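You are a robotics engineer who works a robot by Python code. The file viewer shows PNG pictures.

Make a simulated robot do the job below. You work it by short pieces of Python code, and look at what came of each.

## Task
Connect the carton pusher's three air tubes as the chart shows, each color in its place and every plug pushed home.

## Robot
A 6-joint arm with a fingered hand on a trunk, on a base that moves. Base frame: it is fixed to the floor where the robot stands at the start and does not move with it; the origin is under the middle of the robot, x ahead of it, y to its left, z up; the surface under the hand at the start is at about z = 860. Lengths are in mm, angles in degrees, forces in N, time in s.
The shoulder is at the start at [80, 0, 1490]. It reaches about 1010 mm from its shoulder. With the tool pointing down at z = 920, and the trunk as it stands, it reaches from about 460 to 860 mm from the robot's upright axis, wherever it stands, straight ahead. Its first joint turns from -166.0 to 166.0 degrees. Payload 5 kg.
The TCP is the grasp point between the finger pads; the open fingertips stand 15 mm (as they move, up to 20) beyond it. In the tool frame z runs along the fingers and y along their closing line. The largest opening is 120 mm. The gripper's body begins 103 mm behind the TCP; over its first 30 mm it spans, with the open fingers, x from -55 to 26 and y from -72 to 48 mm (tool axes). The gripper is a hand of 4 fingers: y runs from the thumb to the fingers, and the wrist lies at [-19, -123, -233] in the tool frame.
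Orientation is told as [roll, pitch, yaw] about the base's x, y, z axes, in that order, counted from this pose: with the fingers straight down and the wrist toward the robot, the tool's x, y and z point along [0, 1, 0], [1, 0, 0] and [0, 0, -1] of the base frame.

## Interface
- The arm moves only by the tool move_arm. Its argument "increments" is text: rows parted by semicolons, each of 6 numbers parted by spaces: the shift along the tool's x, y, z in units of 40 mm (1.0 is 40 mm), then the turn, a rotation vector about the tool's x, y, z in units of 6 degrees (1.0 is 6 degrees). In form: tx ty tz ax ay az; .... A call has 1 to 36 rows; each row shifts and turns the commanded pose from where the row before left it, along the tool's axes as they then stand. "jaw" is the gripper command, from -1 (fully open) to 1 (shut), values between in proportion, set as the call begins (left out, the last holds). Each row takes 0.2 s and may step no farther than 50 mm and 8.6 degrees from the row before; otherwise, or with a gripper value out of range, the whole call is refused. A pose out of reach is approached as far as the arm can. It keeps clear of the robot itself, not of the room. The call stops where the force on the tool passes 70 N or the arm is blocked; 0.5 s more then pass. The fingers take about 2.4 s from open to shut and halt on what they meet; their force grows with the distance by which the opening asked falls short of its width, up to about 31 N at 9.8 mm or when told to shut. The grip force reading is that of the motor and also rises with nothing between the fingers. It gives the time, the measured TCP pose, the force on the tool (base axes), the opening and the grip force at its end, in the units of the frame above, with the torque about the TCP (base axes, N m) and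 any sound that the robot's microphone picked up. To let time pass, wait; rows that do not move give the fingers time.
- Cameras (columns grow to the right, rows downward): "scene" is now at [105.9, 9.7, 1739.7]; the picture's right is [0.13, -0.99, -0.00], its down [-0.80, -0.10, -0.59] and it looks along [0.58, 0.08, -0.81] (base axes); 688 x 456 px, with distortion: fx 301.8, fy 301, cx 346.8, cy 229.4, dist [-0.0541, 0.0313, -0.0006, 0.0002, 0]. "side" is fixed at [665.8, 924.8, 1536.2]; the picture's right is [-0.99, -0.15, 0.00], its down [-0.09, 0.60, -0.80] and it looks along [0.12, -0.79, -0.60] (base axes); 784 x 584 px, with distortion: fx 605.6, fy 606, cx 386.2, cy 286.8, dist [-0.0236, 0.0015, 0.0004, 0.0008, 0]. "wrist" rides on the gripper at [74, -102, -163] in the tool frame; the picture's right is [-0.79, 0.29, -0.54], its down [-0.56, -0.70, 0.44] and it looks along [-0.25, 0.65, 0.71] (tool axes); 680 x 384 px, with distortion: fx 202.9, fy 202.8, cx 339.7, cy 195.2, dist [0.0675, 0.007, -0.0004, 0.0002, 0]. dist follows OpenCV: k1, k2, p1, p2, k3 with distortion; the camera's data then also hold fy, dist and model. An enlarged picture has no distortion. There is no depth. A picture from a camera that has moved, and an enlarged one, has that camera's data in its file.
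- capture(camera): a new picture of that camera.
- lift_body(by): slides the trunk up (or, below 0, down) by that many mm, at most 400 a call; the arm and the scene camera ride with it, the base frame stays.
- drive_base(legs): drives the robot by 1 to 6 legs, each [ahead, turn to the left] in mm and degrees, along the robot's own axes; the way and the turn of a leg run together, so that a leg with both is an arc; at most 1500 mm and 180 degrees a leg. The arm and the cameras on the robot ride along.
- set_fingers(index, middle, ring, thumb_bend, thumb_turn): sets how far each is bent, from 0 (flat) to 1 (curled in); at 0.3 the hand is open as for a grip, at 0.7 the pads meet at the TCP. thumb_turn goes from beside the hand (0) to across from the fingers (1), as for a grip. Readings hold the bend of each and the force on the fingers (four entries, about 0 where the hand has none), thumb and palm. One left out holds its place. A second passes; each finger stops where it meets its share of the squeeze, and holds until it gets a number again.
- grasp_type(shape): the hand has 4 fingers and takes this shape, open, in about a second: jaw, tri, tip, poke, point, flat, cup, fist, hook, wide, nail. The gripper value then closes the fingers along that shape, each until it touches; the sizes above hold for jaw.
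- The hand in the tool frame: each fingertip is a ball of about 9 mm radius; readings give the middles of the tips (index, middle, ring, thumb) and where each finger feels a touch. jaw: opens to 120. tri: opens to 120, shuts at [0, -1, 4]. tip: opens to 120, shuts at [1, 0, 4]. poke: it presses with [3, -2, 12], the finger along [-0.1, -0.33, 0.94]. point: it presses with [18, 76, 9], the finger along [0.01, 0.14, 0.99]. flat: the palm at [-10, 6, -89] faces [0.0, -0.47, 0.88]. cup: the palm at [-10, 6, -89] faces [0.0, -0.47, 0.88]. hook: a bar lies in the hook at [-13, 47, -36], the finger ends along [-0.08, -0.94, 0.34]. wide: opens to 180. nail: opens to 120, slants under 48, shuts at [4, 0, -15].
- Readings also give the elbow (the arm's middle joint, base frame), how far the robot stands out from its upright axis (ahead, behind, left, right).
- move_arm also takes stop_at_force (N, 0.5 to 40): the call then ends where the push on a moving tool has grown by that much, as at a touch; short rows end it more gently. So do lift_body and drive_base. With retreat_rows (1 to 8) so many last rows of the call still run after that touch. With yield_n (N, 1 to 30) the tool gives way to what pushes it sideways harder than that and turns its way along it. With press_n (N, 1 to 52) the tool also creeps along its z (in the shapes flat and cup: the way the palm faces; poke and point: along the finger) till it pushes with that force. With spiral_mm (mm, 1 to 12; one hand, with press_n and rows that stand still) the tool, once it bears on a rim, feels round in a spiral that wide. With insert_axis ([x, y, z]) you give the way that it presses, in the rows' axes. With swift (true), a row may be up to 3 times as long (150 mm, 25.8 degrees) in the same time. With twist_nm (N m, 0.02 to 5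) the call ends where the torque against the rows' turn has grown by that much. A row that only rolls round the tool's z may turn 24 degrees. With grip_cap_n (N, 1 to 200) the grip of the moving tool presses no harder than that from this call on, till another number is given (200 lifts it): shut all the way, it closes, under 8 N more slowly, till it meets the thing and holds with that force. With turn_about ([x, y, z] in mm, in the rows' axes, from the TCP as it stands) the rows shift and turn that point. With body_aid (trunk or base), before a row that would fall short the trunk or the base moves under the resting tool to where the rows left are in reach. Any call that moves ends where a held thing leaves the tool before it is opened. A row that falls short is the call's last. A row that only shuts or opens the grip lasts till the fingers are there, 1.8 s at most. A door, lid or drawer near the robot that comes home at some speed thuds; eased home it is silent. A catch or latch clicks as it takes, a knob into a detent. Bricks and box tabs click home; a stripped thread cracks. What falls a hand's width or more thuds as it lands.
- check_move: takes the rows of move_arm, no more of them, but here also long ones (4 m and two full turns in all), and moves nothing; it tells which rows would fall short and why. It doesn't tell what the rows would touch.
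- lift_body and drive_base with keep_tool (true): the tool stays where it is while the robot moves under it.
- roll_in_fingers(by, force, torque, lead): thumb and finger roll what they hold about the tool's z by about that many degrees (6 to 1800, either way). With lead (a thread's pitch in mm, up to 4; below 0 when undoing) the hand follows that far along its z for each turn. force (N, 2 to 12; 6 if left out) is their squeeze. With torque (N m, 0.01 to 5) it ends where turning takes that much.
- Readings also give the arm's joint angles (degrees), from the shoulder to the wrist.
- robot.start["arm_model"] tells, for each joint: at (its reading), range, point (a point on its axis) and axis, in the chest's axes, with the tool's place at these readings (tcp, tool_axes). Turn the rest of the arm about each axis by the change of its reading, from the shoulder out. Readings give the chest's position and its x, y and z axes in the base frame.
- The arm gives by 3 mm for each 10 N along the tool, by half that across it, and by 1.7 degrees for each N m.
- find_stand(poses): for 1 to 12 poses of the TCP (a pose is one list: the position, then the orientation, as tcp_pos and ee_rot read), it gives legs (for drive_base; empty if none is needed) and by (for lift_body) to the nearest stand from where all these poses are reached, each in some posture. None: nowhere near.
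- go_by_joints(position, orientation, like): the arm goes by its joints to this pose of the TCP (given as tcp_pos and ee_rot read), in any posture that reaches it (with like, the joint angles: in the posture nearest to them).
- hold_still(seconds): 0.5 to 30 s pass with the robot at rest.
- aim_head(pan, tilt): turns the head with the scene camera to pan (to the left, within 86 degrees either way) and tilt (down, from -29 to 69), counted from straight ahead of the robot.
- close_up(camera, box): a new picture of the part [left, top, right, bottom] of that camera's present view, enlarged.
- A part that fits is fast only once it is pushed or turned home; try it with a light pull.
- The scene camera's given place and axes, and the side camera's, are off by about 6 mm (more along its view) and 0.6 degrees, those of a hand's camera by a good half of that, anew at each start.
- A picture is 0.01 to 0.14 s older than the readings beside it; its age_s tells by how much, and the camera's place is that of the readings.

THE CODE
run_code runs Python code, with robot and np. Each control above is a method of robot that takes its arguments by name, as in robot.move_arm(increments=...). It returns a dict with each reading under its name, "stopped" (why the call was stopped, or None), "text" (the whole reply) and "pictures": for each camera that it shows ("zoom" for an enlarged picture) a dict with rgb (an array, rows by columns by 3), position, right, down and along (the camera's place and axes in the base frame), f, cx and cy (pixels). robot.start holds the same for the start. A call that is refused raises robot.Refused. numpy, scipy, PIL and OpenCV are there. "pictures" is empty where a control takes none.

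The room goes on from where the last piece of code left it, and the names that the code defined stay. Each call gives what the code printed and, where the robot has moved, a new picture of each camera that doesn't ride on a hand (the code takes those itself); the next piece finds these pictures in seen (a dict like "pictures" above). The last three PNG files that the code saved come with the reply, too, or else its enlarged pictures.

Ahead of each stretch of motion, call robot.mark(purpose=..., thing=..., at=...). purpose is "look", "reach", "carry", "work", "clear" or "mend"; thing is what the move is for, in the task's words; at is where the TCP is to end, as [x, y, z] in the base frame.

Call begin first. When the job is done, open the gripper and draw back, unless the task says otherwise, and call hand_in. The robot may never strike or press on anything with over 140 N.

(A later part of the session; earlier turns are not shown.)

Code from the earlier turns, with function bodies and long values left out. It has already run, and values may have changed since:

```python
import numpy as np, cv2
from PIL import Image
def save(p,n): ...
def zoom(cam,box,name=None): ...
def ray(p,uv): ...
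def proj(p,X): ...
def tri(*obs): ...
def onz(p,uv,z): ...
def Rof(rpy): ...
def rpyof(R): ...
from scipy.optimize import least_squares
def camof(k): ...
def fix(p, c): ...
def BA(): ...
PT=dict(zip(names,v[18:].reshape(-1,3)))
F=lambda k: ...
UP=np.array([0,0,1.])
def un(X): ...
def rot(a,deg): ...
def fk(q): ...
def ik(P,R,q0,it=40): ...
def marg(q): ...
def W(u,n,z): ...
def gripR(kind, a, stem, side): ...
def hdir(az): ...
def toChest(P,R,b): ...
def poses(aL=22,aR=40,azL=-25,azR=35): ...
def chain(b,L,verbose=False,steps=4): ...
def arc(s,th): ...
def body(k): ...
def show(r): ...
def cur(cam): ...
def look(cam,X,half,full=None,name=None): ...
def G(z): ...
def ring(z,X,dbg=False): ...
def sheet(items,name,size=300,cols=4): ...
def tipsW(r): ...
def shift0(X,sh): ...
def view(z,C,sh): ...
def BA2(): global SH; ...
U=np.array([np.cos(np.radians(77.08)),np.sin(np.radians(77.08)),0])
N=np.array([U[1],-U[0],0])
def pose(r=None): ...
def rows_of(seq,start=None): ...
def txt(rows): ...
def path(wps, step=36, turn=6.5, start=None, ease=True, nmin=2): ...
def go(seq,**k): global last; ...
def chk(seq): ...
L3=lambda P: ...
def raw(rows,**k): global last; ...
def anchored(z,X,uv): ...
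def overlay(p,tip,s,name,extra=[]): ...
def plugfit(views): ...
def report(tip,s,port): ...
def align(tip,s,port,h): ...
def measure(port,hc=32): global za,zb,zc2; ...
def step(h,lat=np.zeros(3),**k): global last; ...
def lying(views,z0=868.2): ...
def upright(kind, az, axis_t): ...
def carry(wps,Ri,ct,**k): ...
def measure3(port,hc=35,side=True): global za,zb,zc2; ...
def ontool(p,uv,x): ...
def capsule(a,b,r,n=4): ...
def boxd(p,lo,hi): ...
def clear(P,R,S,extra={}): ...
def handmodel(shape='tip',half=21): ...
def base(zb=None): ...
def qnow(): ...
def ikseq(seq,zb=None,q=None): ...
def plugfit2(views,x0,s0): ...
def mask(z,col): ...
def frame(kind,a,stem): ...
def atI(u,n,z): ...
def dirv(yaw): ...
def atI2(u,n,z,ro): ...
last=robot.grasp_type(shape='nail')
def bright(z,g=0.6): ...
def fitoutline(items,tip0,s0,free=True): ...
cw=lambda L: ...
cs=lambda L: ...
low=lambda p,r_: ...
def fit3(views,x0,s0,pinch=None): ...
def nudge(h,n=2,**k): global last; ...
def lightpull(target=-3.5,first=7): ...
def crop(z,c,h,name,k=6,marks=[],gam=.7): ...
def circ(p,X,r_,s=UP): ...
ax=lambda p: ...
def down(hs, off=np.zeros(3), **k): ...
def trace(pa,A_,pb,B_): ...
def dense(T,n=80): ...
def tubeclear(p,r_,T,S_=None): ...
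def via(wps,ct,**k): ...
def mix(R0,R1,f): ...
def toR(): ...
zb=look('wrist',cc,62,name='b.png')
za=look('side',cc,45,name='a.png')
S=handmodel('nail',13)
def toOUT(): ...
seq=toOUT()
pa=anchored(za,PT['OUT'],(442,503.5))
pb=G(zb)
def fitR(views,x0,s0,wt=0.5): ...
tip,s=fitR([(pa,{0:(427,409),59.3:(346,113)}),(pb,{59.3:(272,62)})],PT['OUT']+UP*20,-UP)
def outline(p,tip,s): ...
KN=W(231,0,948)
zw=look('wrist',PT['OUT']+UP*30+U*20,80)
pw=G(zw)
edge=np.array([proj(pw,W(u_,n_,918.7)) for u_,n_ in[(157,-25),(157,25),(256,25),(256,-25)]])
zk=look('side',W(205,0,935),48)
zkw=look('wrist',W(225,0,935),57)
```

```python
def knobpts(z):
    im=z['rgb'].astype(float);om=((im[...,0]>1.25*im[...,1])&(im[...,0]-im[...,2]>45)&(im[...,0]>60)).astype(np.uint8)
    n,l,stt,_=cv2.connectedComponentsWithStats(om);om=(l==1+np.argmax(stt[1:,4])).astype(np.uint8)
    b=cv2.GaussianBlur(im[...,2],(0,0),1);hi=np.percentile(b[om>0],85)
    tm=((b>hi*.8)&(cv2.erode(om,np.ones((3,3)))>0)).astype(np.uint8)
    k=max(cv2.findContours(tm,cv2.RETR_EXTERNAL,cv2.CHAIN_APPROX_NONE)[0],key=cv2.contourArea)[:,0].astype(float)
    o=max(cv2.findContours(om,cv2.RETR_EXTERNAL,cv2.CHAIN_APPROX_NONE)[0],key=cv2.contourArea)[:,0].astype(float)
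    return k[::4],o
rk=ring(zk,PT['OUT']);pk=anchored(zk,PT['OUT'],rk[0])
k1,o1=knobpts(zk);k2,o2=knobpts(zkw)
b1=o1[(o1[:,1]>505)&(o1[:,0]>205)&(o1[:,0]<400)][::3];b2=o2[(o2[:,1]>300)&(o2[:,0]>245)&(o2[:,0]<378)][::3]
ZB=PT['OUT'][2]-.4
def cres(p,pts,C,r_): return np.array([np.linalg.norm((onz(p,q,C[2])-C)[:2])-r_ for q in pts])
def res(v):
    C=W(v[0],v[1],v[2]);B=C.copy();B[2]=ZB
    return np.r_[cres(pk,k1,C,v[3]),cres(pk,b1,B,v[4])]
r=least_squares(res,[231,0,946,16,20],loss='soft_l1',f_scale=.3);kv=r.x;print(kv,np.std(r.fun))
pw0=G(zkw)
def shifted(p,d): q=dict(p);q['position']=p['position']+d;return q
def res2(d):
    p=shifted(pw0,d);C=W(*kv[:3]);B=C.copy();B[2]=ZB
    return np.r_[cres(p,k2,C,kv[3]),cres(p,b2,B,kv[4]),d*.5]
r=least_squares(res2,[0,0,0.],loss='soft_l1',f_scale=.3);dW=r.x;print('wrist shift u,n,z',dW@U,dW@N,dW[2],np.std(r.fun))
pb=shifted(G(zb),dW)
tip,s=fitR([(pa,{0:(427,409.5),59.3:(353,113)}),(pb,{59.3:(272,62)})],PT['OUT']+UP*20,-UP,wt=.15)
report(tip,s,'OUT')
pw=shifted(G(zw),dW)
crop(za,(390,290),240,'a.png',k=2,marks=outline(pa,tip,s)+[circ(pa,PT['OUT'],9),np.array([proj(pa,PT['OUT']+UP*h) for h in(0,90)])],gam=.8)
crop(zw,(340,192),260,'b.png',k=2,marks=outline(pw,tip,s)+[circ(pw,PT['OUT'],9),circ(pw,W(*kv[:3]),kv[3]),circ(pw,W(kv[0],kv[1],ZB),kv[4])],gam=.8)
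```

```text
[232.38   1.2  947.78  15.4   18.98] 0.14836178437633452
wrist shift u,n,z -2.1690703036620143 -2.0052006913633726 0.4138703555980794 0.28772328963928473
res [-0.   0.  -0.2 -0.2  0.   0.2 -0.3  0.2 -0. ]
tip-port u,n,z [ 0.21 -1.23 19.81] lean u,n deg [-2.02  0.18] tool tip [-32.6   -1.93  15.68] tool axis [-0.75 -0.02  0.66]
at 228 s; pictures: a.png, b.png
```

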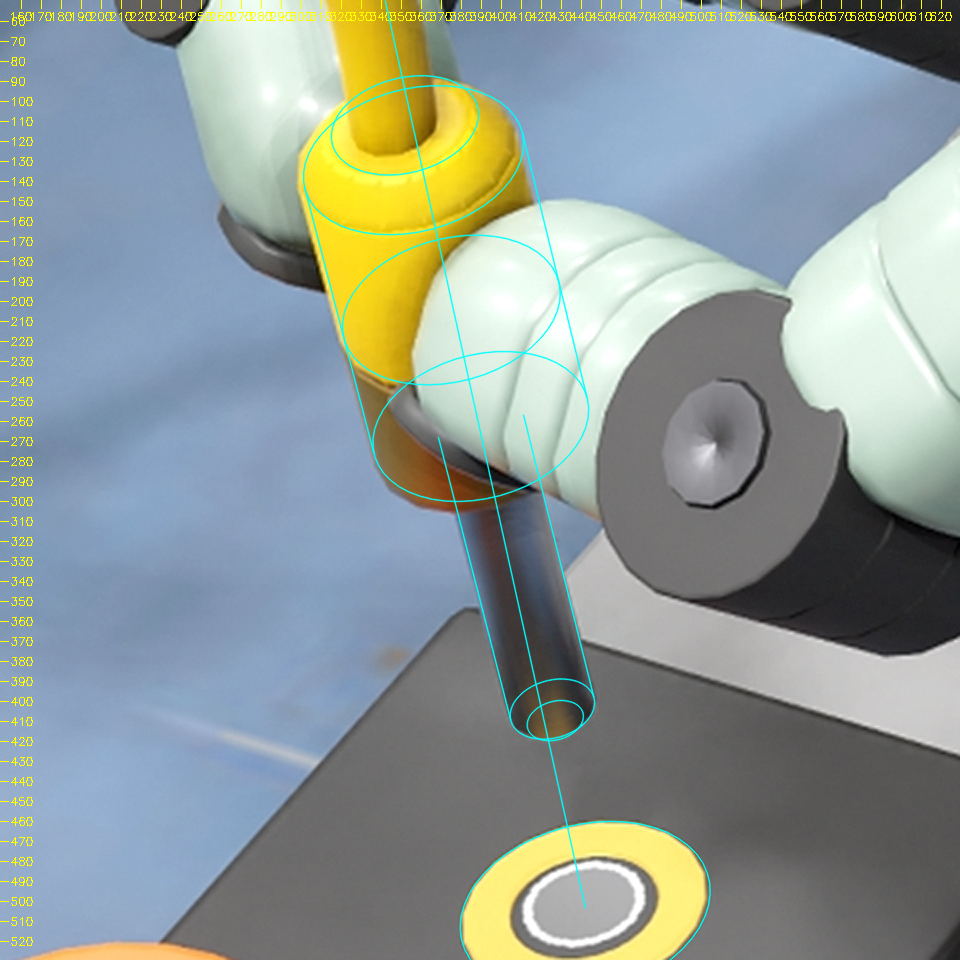

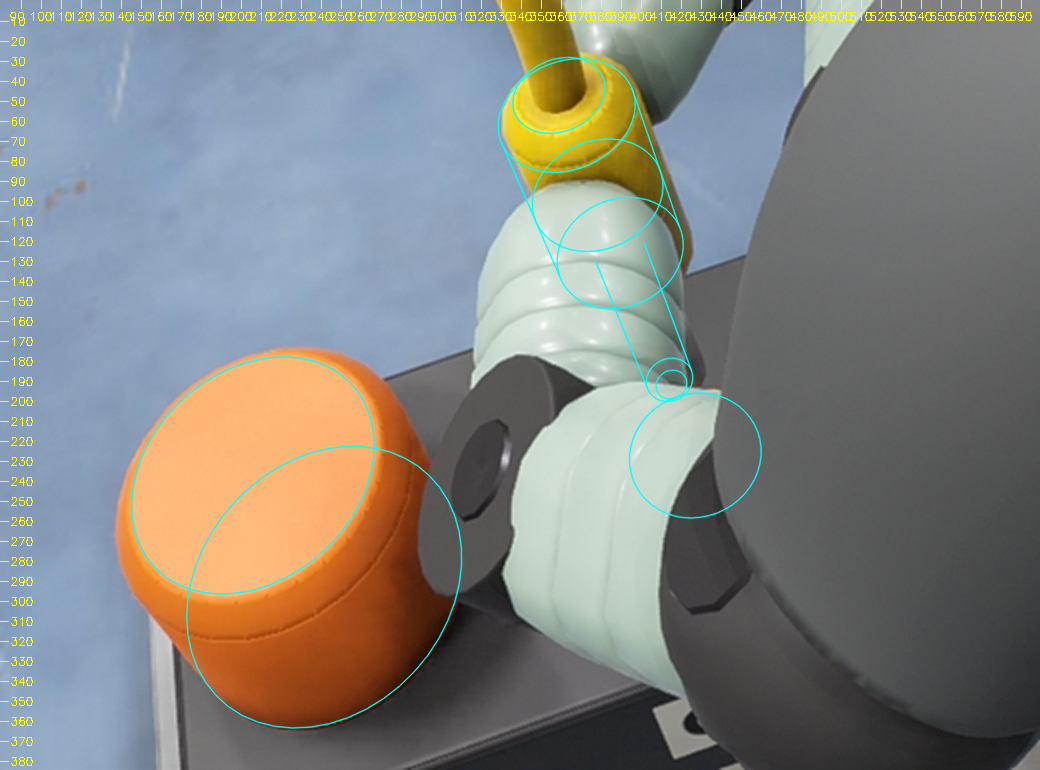

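```python
def rayd(p,uv):
    d=ray(p,uv);d=d[1] if isinstance(d,tuple) else d;return d/np.linalg.norm(d)
def fitE(views,edges,x0,s0,wt=.1,wp=1.):
    P,R=pose();tc=last['touch'];m=P+R@((np.array(tc[0])+np.array(tc[3]))/2)
    def res(v):
        s=v[3:]/np.linalg.norm(v[3:]);r=[np.linalg.norm(v[3:])-1]
        for p,d in views:
            for k,uv in d.items(): r+=list(wp*(proj(p,v[:3]-k*s)-uv)*((v[:3]-p['position'])@p['along'])/p['f'])
        for p,rad,pts in edges:
            for uv in pts:
                n_=np.cross(rayd(p,uv),s);n_/=np.linalg.norm(n_);r.append(abs((v[:3]-p['position'])@n_)-rad)
        r+=list(np.cross(m-v[:3],s)*wt)
        return r
    s=least_squares(res,np.r_[x0,s0]);v=s.x;print('res',s.fun[1:].round(1));return v[:3],v[3:]/np.linalg.norm(v[3:])
def res(v):
    C=W(v[0],0.2,v[2]);B=C.copy();B[2]=v[1]
    return np.r_[cres(pk,k1,C,v[3]),cres(pk,b1,B,v[4])]
r=least_squares(res,[231,919,946,16,20],loss='soft_l1',f_scale=.3);kv2=r.x;print(kv2,np.std(r.fun))
def wshift(zkw):
    k2,o2=knobpts(zkw);pw0=G(zkw);C=W(kv2[0],.2,kv2[2])
    def res2(d): return np.r_[cres(shifted(pw0,d),k2,C,kv2[3]),d*.7]
    r=least_squares(res2,[0,0,0.],loss='soft_l1',f_scale=.3);d=r.x;print('wrist shift u,n,z',d@U,d@N,d[2],np.std(r.fun));return d
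dW=wshift(zkw);pw=shifted(G(zw),dW);pb=shifted(G(zb),dW)
tip,s=fitE([(pa,{0:(427,409.5),59.3:(353,113)}),(pb,{59.3:(273,62)})],[(pw,7.6,[(408,66),(417,100),(425,127),(333,72),(345,94)]),(pw,3,[(427,170),(431,184)]),(pa,7.6,[(301,160),(320,222),(334,272),(412,138)]),(pa,3,[(380,312),(402,400),(426,308),(446,392)])],tip,s)
report(tip,s,'OUT')
crop(za,(390,290),240,'a.png',k=2,marks=outline(pa,tip,s)+[circ(pa,PT['OUT'],9),np.array([proj(pa,PT['OUT']+UP*h) for h in(0,90)])],gam=.8)
crop(zw,(380,140),120,'b.png',k=4,marks=outline(pw,tip,s)+[circ(pw,PT['OUT'],9)],gam=.8)
```

```text
[233.36 919.73 949.13  15.37  18.94] 0.14801929256012913
wrist shift u,n,z -0.816308354338815 -2.0928059321651777 0.44605586987999574 0.21980395410008377
res [ 0.1 -0.2 -0.5  0.2  0.3 -0.   0.3 -0.4 -0.8 -0.1 -0.5  0.5  0.2  0.2
 -0.  -0.1 -0.3 -0.1  0.2  0.3  0.  -0.1  0.2 -0. ]
tip-port u,n,z [ 0.28 -1.49 20.27] lean u,n deg [-2.85  0.28] tool tip [-32.32  -2.17  15.29] tool axis [-0.76 -0.01  0.65]
at 228 s; pictures: a.png, b.png
```

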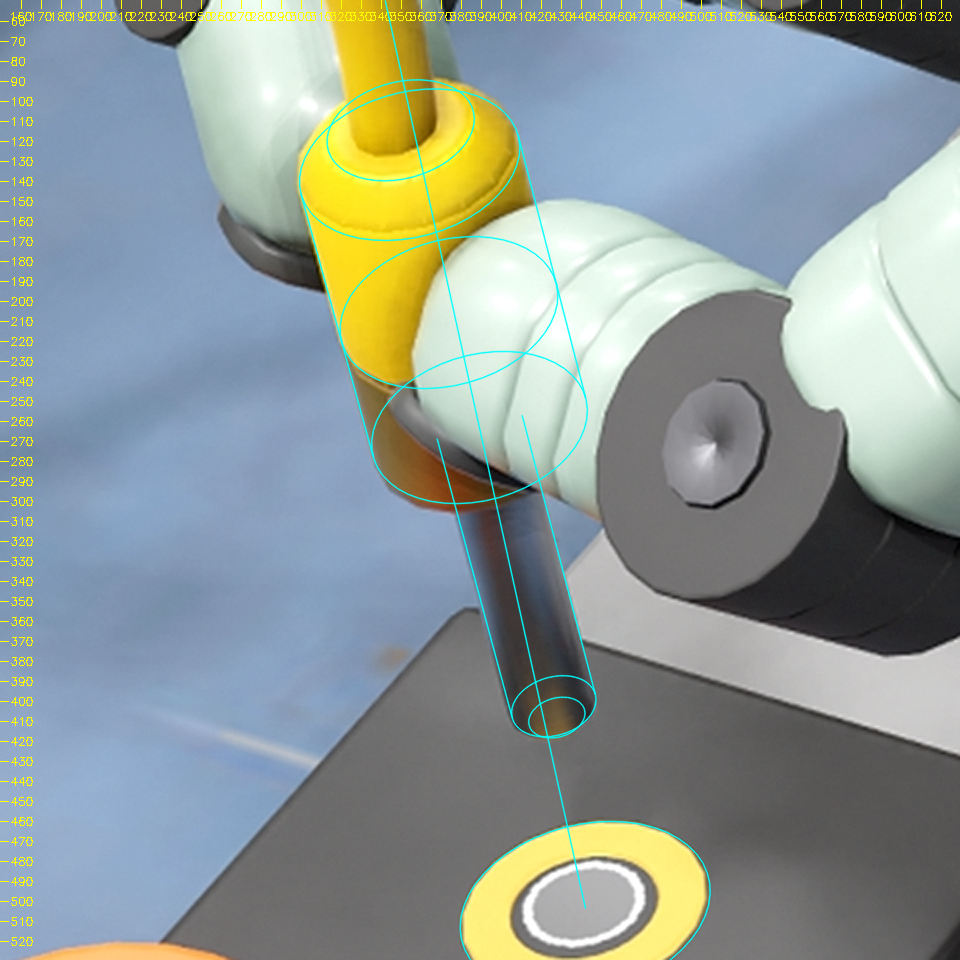

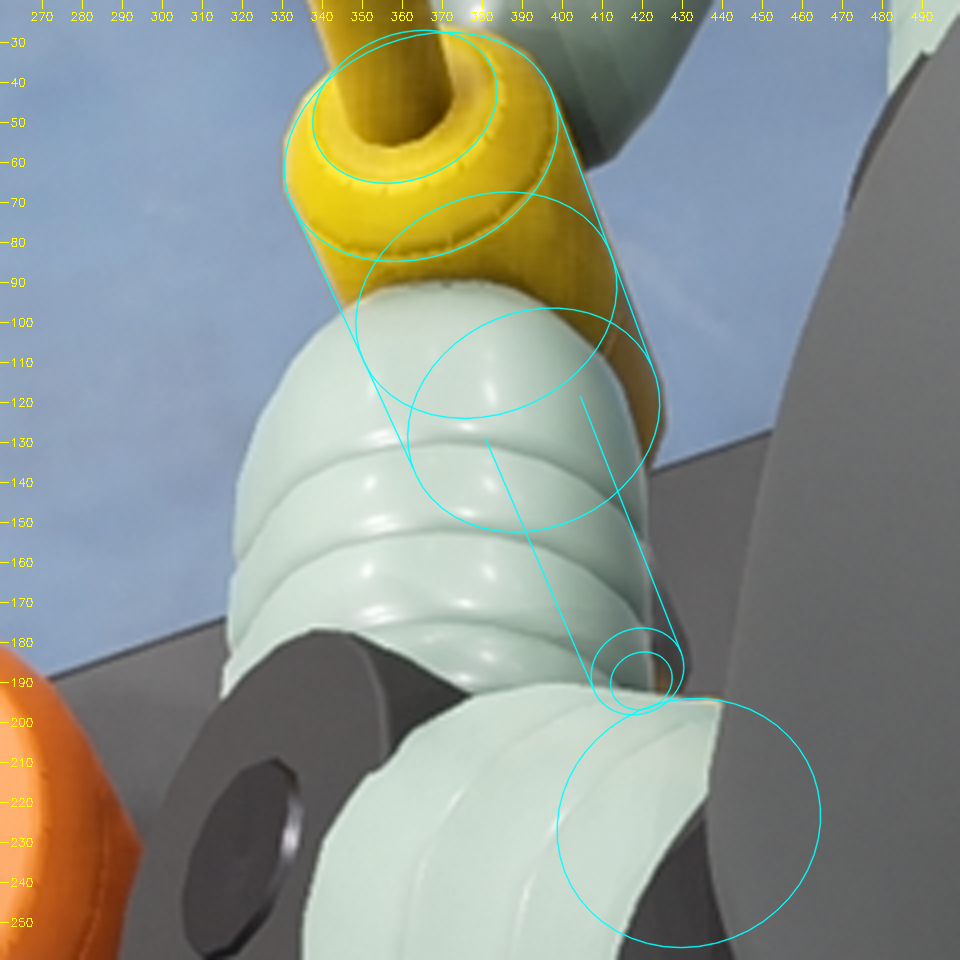

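```python
tip=tip-U*0.3
Pn,Rn=align(tip,s,'OUT',3.0)
print(clear(Pn-UP*33,Rn,S,{'Pplug':((42,-8,918),(58,8,955))}))
go(path([(Pn+UP*5,Rn),(Pn,Rn)],step=6,turn=2.5))
za=look('side',PT['OUT']+UP*25,40,name='a.png');zw=look('wrist',PT['OUT']+UP*22,57,name='b.png');zkw=look('wrist',W(225,0,935),62,name='c.png')
print(proj(G(za),PT['OUT']),proj(G(zw),PT['OUT']))
```

```text
{'air': 7.4, 'valve': 22.3, 'cyl': 221.6, 'pusher': 484.2, 'knob': 14.9, 'chart': 80.0, 'Pplug': 15.3}
err [ 0.76 -4.59  0.29] [ 0.06  0.03 -0.24]
stopped None | time 229.0 | tcp_pos [995.1, 355.5, 956.5] | ee_rot [49.2, -0.5, -44.9] | contact_force [-0.8, -0.6, 0.0] | wrist_torque [0.02, -0.03, -0.03] | finger_gap 6.4 | grip_force 10.6 | bend [0.74, 1.0, 1.0, 0.48, 1.0] | finger forces [12.0, 0.0, 0.0, 0.0, 11.8, 0.1] | fingertips [[5.3, 11.7, -14.1], [-10.7, -2.0, -70.0], [-32.5, -4.1, -77.8], [1.7, -16.0, -16.2]] | joint angles [3.7, 24.5, 0.0, 91.7, -23.6, -61.8, 87.0] | 
['touch: [[3.3, 5.4, -12.3], -, -, [1.9, -9.1, -11.8]]', "joints allow a turn about the tool's z of: [110.0, -50.0]"]
[421.87 415.75] [368.07 259.88]
at 229 s; pictures: scene, side, a.png, b.png, c.png
```

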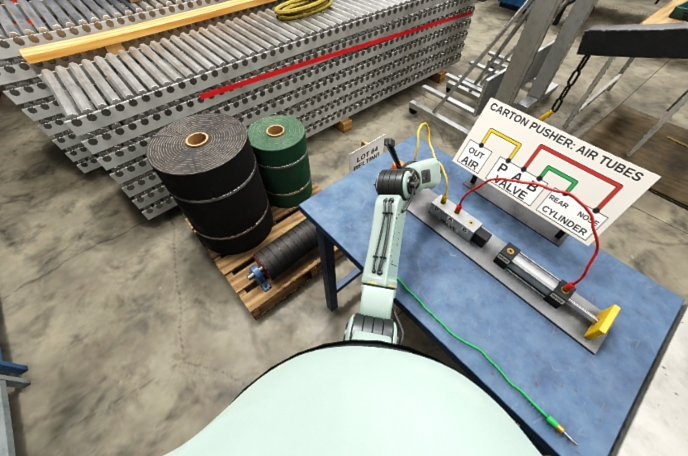

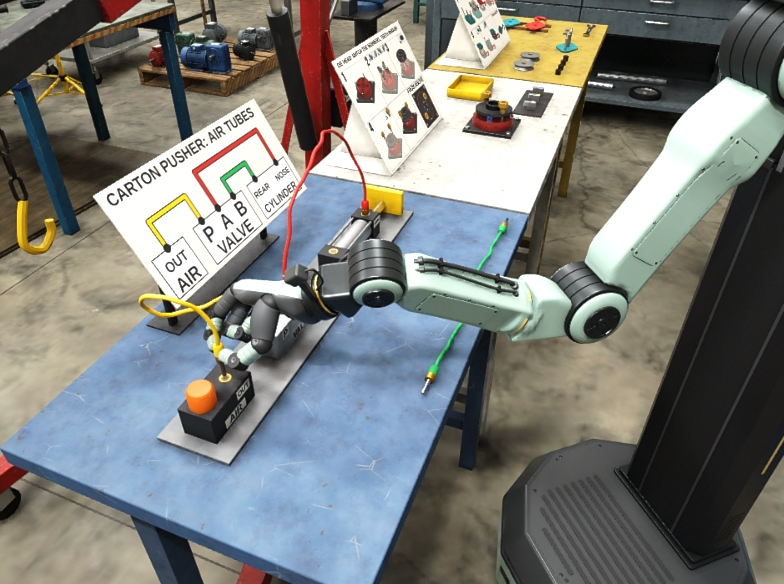

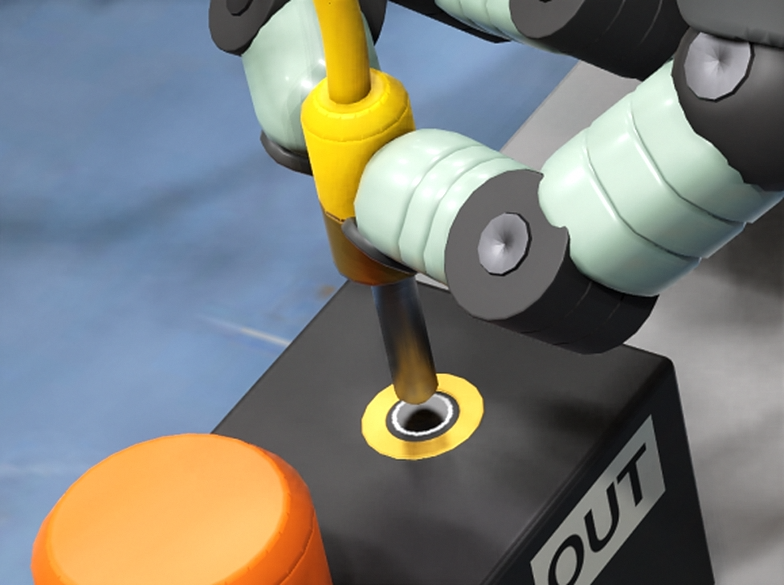

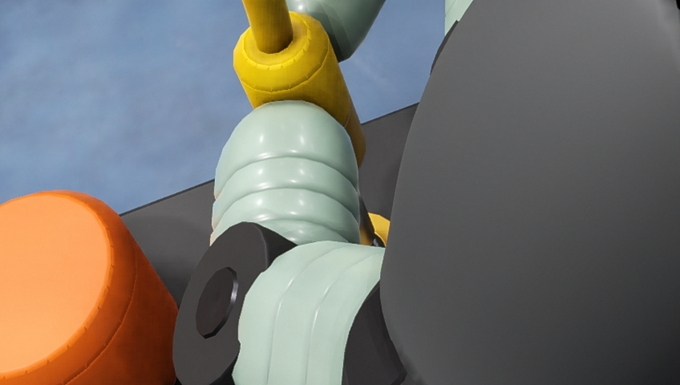

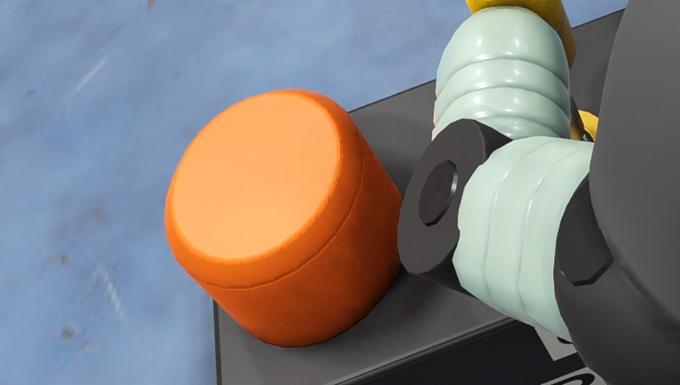

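```python
pa=anchored(za,PT['OUT'],(422.5,416.5));dW=wshift(zkw);pw=shifted(G(zw),dW)
axl=lambda p,port,h=70:np.array([proj(p,PT[port]+UP*k) for k in(0,h)])
t0=PT['OUT']+UP*3
crop(za,(415,380),70,'a.png',k=5,marks=outline(pa,t0,-UP)+[circ(pa,PT['OUT'],9),axl(pa,'OUT')],gam=.7)
crop(zw,(360,215),60,'b.png',k=6,marks=outline(pw,t0,-UP)+[circ(pw,PT['OUT'],9),circ(pw,PT['OUT'],5.4)],gam=.6)
crop(zw,(320,100),110,'c.png',k=3,marks=outline(pw,t0,-UP),gam=.8)
```

```text
wrist shift u,n,z -1.645802381202062 -0.7827035239231406 -1.2377560878773328 0.22198914482753476
at 229 s; pictures: a.png, b.png, c.png
```

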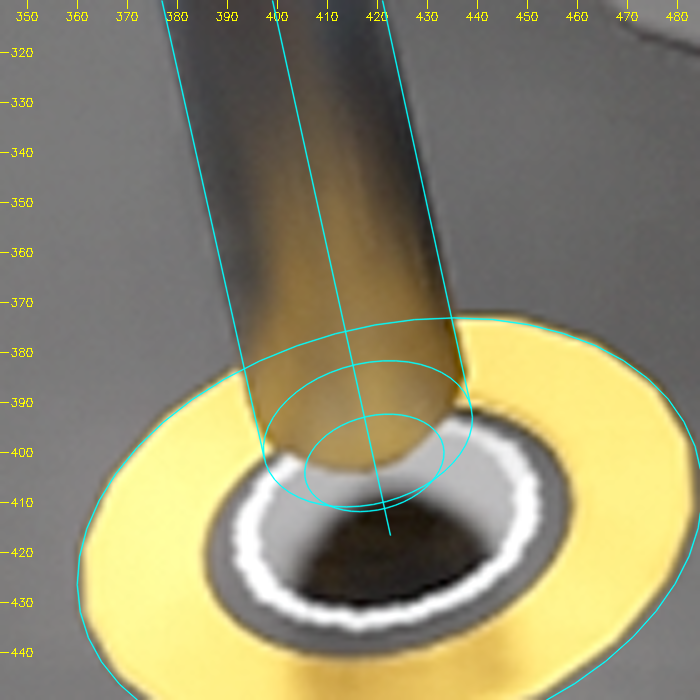

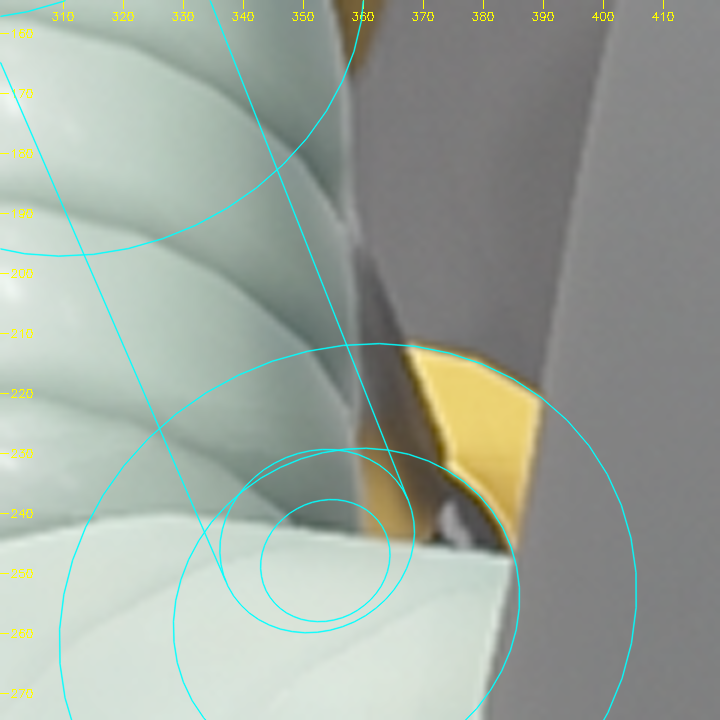

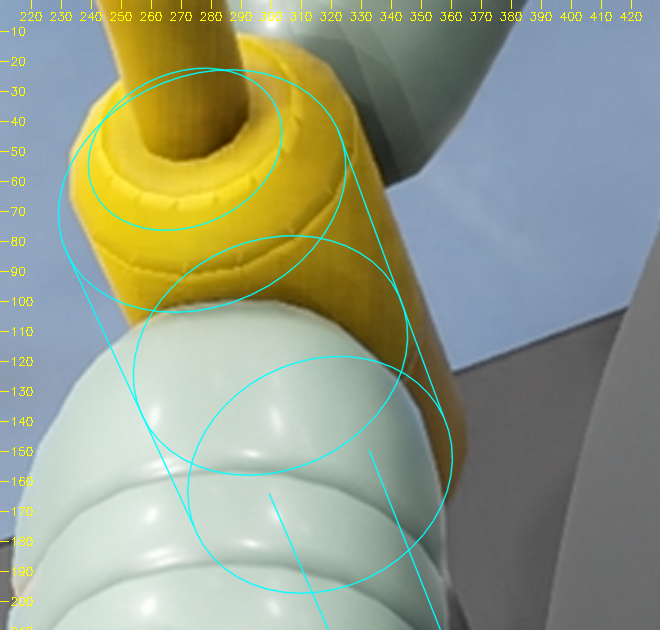

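```python
tip,s=fitE([(pa,{0:(417,394),59.3:(353,91)}),(pw,{59.3:(275,39)})],[(pw,7.6,[(332,50),(350,100),(364,138),(238,75),(252,105)]),(pw,3,[(360,196),(367,211),(374,230)]),(pa,3,[(378,315),(393,383),(421,312),(436,375)])],t0,-UP,wp=.6)
report(tip,s,'OUT')
crop(za,(390,260),200,'a.png',k=2,marks=outline(pa,tip,s)+[circ(pa,PT['OUT'],9)],gam=.7)
crop(zw,(330,140),130,'b.png',k=3,marks=outline(pw,tip,s)+[circ(pw,PT['OUT'],9),circ(pw,PT['OUT'],5.4)],gam=.6)
```

```text
res [ 0.  -0.2 -0.2  0.2  0.1  0.  -0.2 -0.3 -0.3 -0.2 -0.2  0.   0.2  0.1
  0.   0.1 -0.   0.1  0.1  0.1 -0. ]
tip-port u,n,z [-1.46  1.29  3.28] lean u,n deg [-0.33  0.11] tool tip [-31.09  -3.84  16.72] tool axis [-0.76 -0.    0.65]
at 229 s; pictures: a.png, b.png
```

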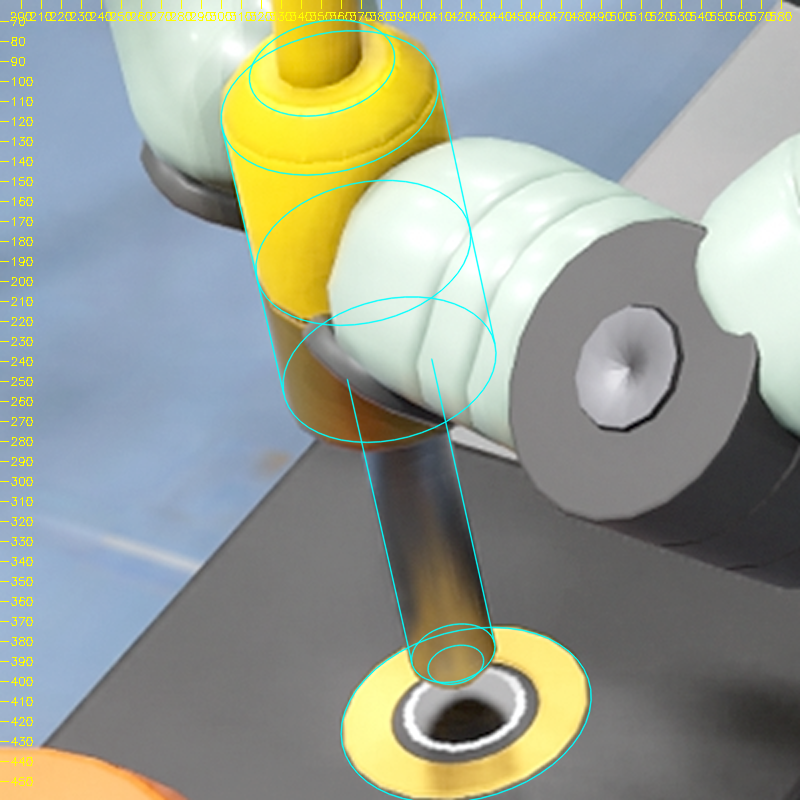

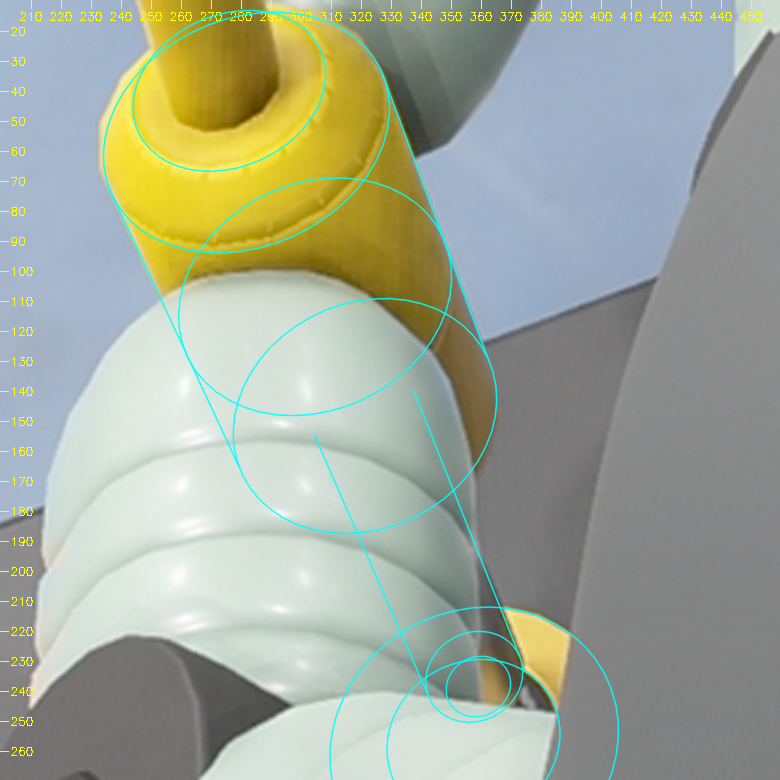

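```python
down([1.4],off=U*1.45-N*1.25)
def chkOUT(h):
    global za,zw,zkw,pa,pw
    za=look('side',PT['OUT']+UP*25,40);zw=look('wrist',PT['OUT']+UP*22,57);zkw=look('wrist',W(225,0,935),62)
    pa=anchored(za,PT['OUT'],proj(G(za),PT['OUT'])+[.6,.7]);pw=shifted(G(zw),wshift(zkw));t0=PT['OUT']+UP*h
    crop(za,proj(pa,t0)-[5,20],70,'a.png',k=5,marks=outline(pa,t0,-UP)+[circ(pa,PT['OUT'],9)],gam=.7)
    crop(zw,proj(pw,t0)-[0,30],60,'b.png',k=6,marks=outline(pw,t0,-UP)+[circ(pw,PT['OUT'],9),circ(pw,PT['OUT'],5.4)],gam=.6)
chkOUT(1.9)
```

```text
stopped None | time 229.6 | tcp_pos [994.6, 359.3, 954.8] | ee_rot [49.2, -0.6, -44.9] | contact_force [0.3, 0.1, 0.5] | wrist_torque [-0.01, 0.01, -0.03] | finger_gap 6.4 | grip_force 11.4 | bend [0.74, 1.0, 1.0, 0.48, 1.0] | finger forces [12.1, 0.0, 0.0, 0.0, 11.8, 0.0] | fingertips [[5.3, 11.7, -14.1], [-10.7, -2.0, -70.0], [-32.5, -4.1, -77.8], [1.7, -16.0, -16.2]] | joint angles [3.4, 24.5, 0.0, 91.5, -23.8, -61.6, 87.3] | 
['touch: [[3.9, 5.6, -12.3], -, -, [1.8, -8.2, -13.4]]', "joints allow a turn about the tool's z of: [110.0, -50.0]"]
wrist shift u,n,z -1.486790787391461 -5.2224124183689185 4.0123320551418376 2.832564232166091
at 230 s; pictures: scene, side, a.png, b.png
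```

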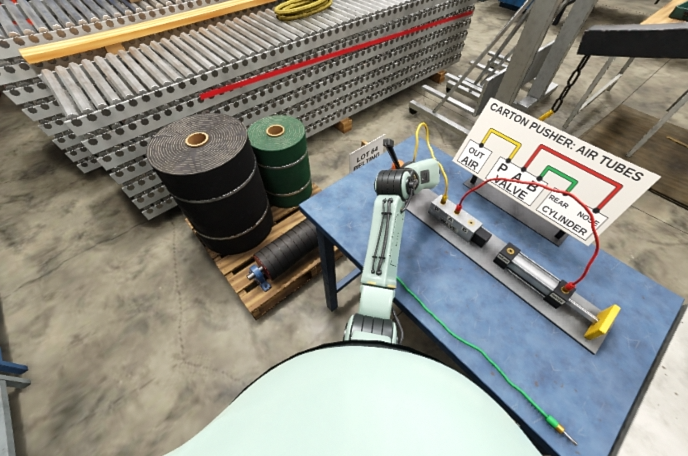

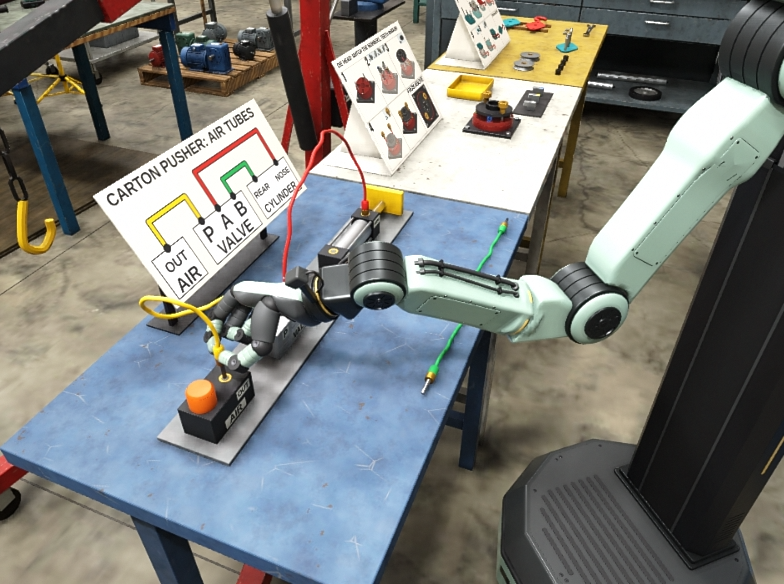

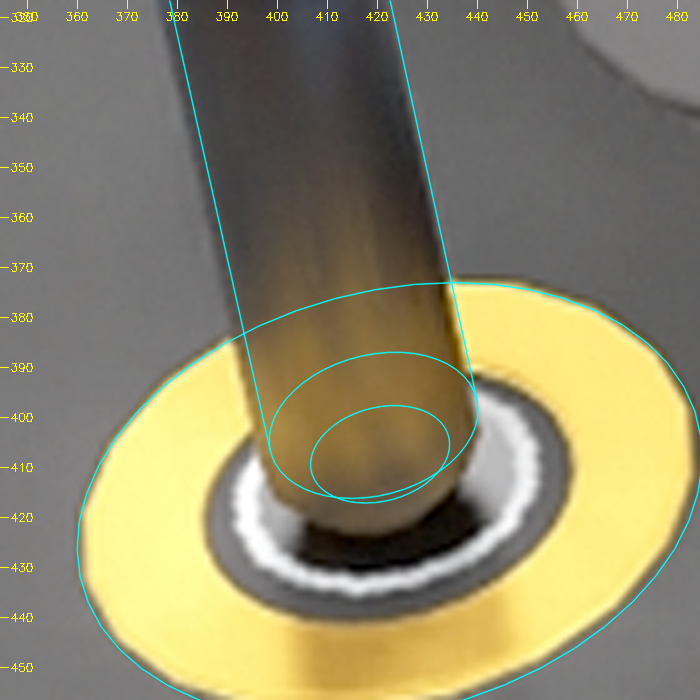

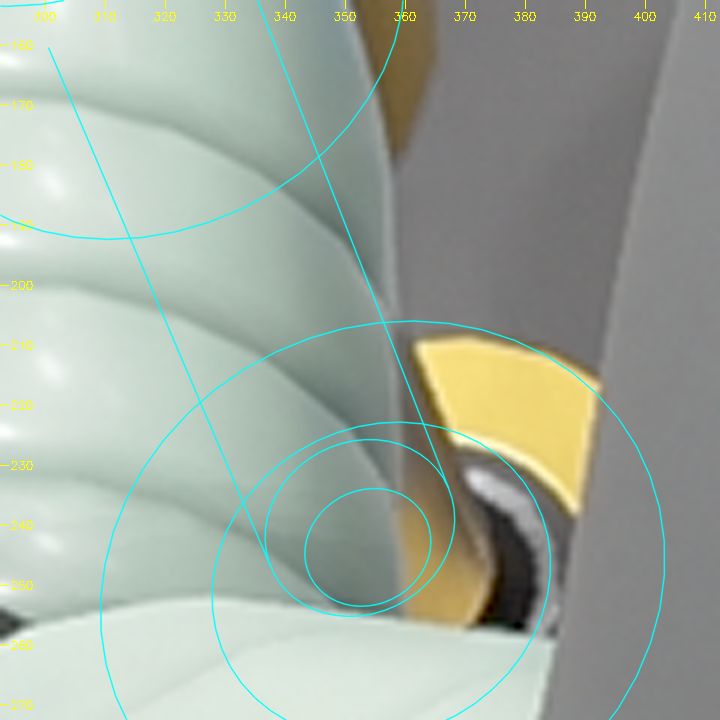

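```python
robot.mark(purpose='work',thing='yellow plug into AIR OUT',at=L3(pose()[0]-UP*31))
z0=pose()[0][2]
down([.8,1.8,3,4.5,6.5,8.5,10.5,12.5,14.5,16.5,18.5],off=-U*0.3+N*0.2,stop_at_force=3.5)
print('went',z0-pose()[0][2])
za=look('side',PT['OUT']+UP*22,40,name='a.png');zw=look('wrist',PT['OUT']+UP*18,57,name='b.png')
```

```text
stopped stopped in row 11: the force on the tool changed by as much as was asked; the commanded pose now lies on the row's line, as far along as the tool got | time 232.3 | tcp_pos [994.3, 358.9, 942.3] | ee_rot [49.2, -0.5, -44.8] | contact_force [-0.7, -0.1, 0.6] | wrist_torque [0.02, 0.03, -0.02] | finger_gap 5.7 | grip_force 19.3 | bend [0.74, 1.0, 1.0, 0.48, 1.0] | finger forces [17.8, 0.0, 0.1, 0.0, 18.4, 0.1] | fingertips [[5.8, 11.8, -14.1], [-10.7, -2.0, -70.0], [-32.5, -4.1, -77.8], [1.7, -16.0, -16.2]] | joint angles [3.4, 23.9, 0.0, 90.2, -24.2, -60.1, 88.2] | 
['touch: [[5.0, 4.8, -11.9], -, -, [1.9, -9.1, -11.9]]', "joints allow a turn about the tool's z of: [110.0, -40.0]", "stopped in row 11: the force on the tool changed by as much as was asked; the commanded pose now lies on the row's line, as far along as the tool got"]
went 12.5
at 232 s; pictures: scene, side, a.png, b.png
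```

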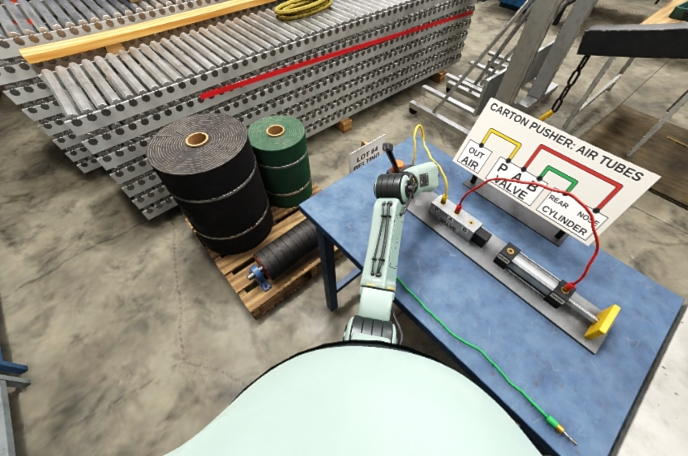

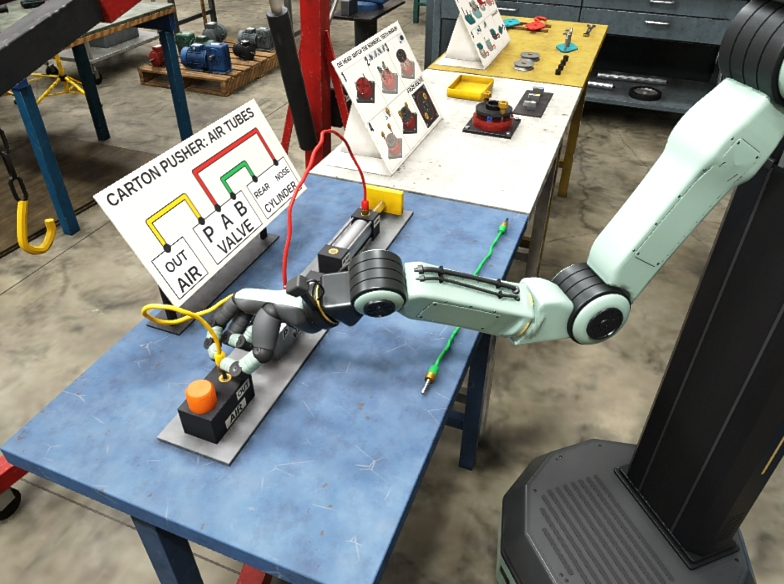

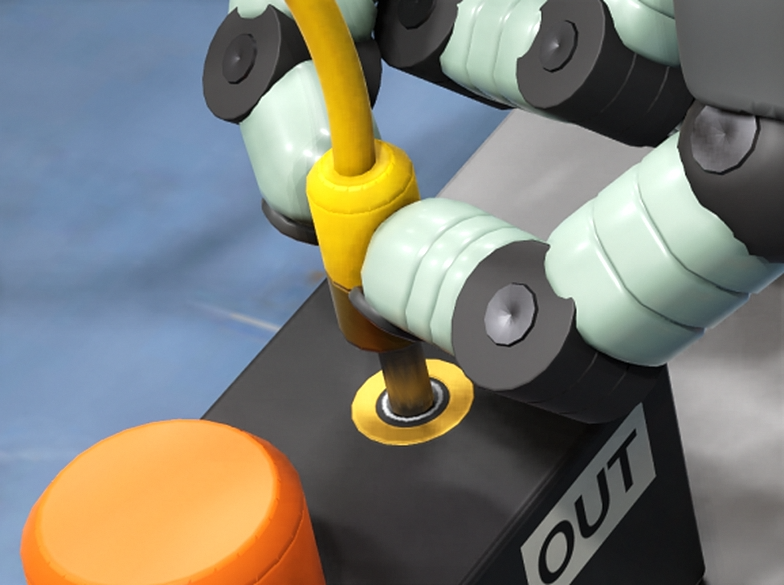

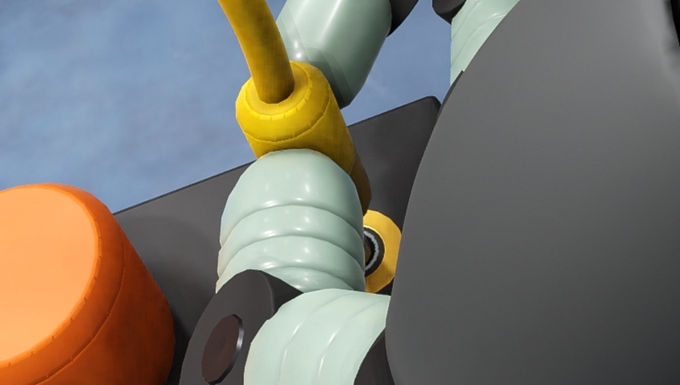

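```python
P,R=pose();dn=R.T@-UP;z0=P[2]
raw([np.zeros(6)]*9,jaw=1,grip_cap_n=27,press_n=18,insert_axis=[float(x) for x in dn])
print('went',z0-pose()[0][2])
za=look('side',PT['OUT']+UP*18,40,name='a.png');zw=look('wrist',PT['OUT']+UP*14,57,name='b.png')
```

```text
stopped None | time 234.5 | tcp_pos [994.3, 359.4, 926.6] | ee_rot [50.0, -0.7, -44.9] | contact_force [0.8, -1.0, 10.8] | wrist_torque [-0.04, 0.04, -0.05] | finger_gap 6.1 | grip_force 27.6 | bend [0.74, 1.0, 1.0, 0.48, 1.0] | finger forces [29.0, 0.1, 0.1, 0.0, 27.3, 0.0] | fingertips [[5.8, 11.8, -14.1], [-10.7, -2.0, -70.0], [-32.5, -4.1, -77.8], [3.3, -15.4, -16.4]] | joint angles [3.4, 23.0, 0.0, 88.1, -25.2, -56.6, 90.0] | 
['mean force: [0.32, -0.77, 8.93]', 'touch: [[3.1, 4.4, -11.2], -, -, [2.0, -8.7, -10.8]]', "joints allow a turn about the tool's z of: [110.0, -40.0]"]
went 15.699999999999932
at 234 s; pictures: scene, side, a.png, b.png
```

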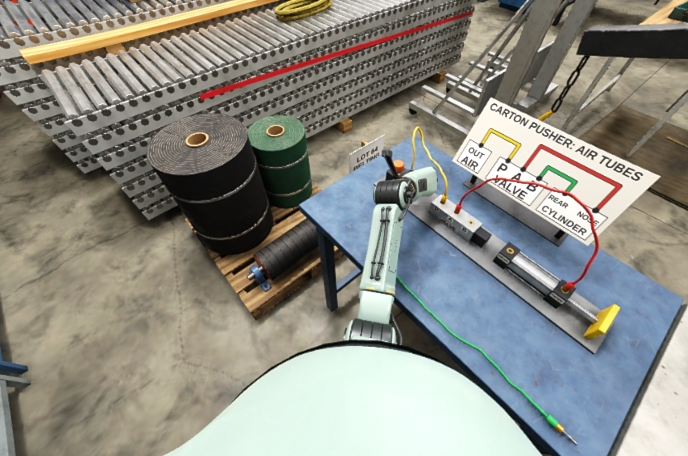

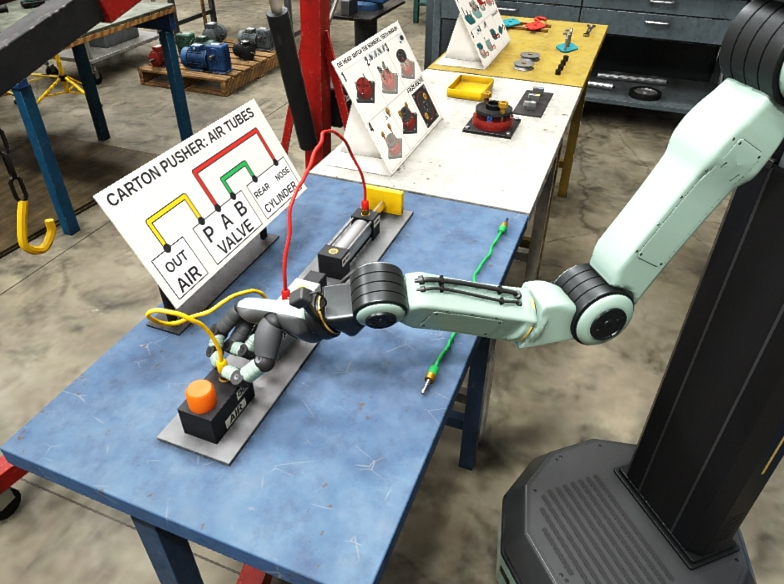

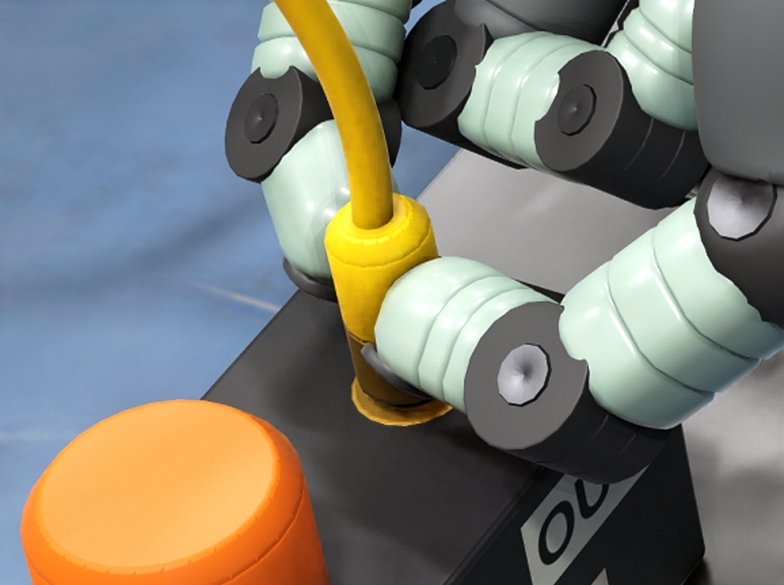

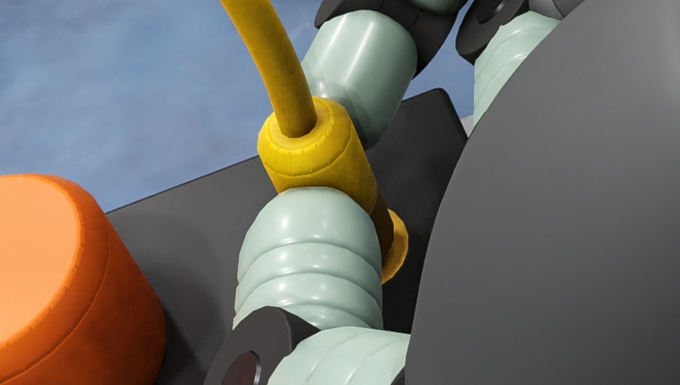

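```python
raw([np.zeros(6)]*6,press_n=19,insert_axis=[float(x) for x in dn])
print('went',z0-pose()[0][2])
za=look('side',PT['OUT']+UP*18,40,name='a.png');zw=look('wrist',PT['OUT']+UP*14,57,name='b.png')
```

```text
stopped None | time 235.9 | tcp_pos [993.7, 358.7, 922.4] | ee_rot [50.3, -0.9, -44.8] | contact_force [1.3, -1.4, 18.2] | wrist_torque [-0.05, 0.11, -0.01] | finger_gap 6.6 | grip_force 27.0 | bend [0.74, 1.0, 1.0, 0.48, 1.0] | finger forces [30.9, 0.1, 0.0, 0.0, 28.6, 0.0] | fingertips [[5.9, 12.1, -13.5], [-10.7, -2.0, -70.0], [-32.5, -4.1, -77.8], [4.1, -15.7, -17.1]] | joint angles [3.5, 22.9, 0.0, 87.3, -25.5, -55.5, 90.5] | 
['mean force: [1.07, -1.09, 14.79]', 'touch: [[3.1, 5.1, -10.6], -, -, [1.9, -9.0, -10.3]]', "joints allow a turn about the tool's z of: [110.0, -40.0]", 'heard: snap']
went 19.899999999999977
at 236 s; pictures: scene, side, a.png, b.png
```

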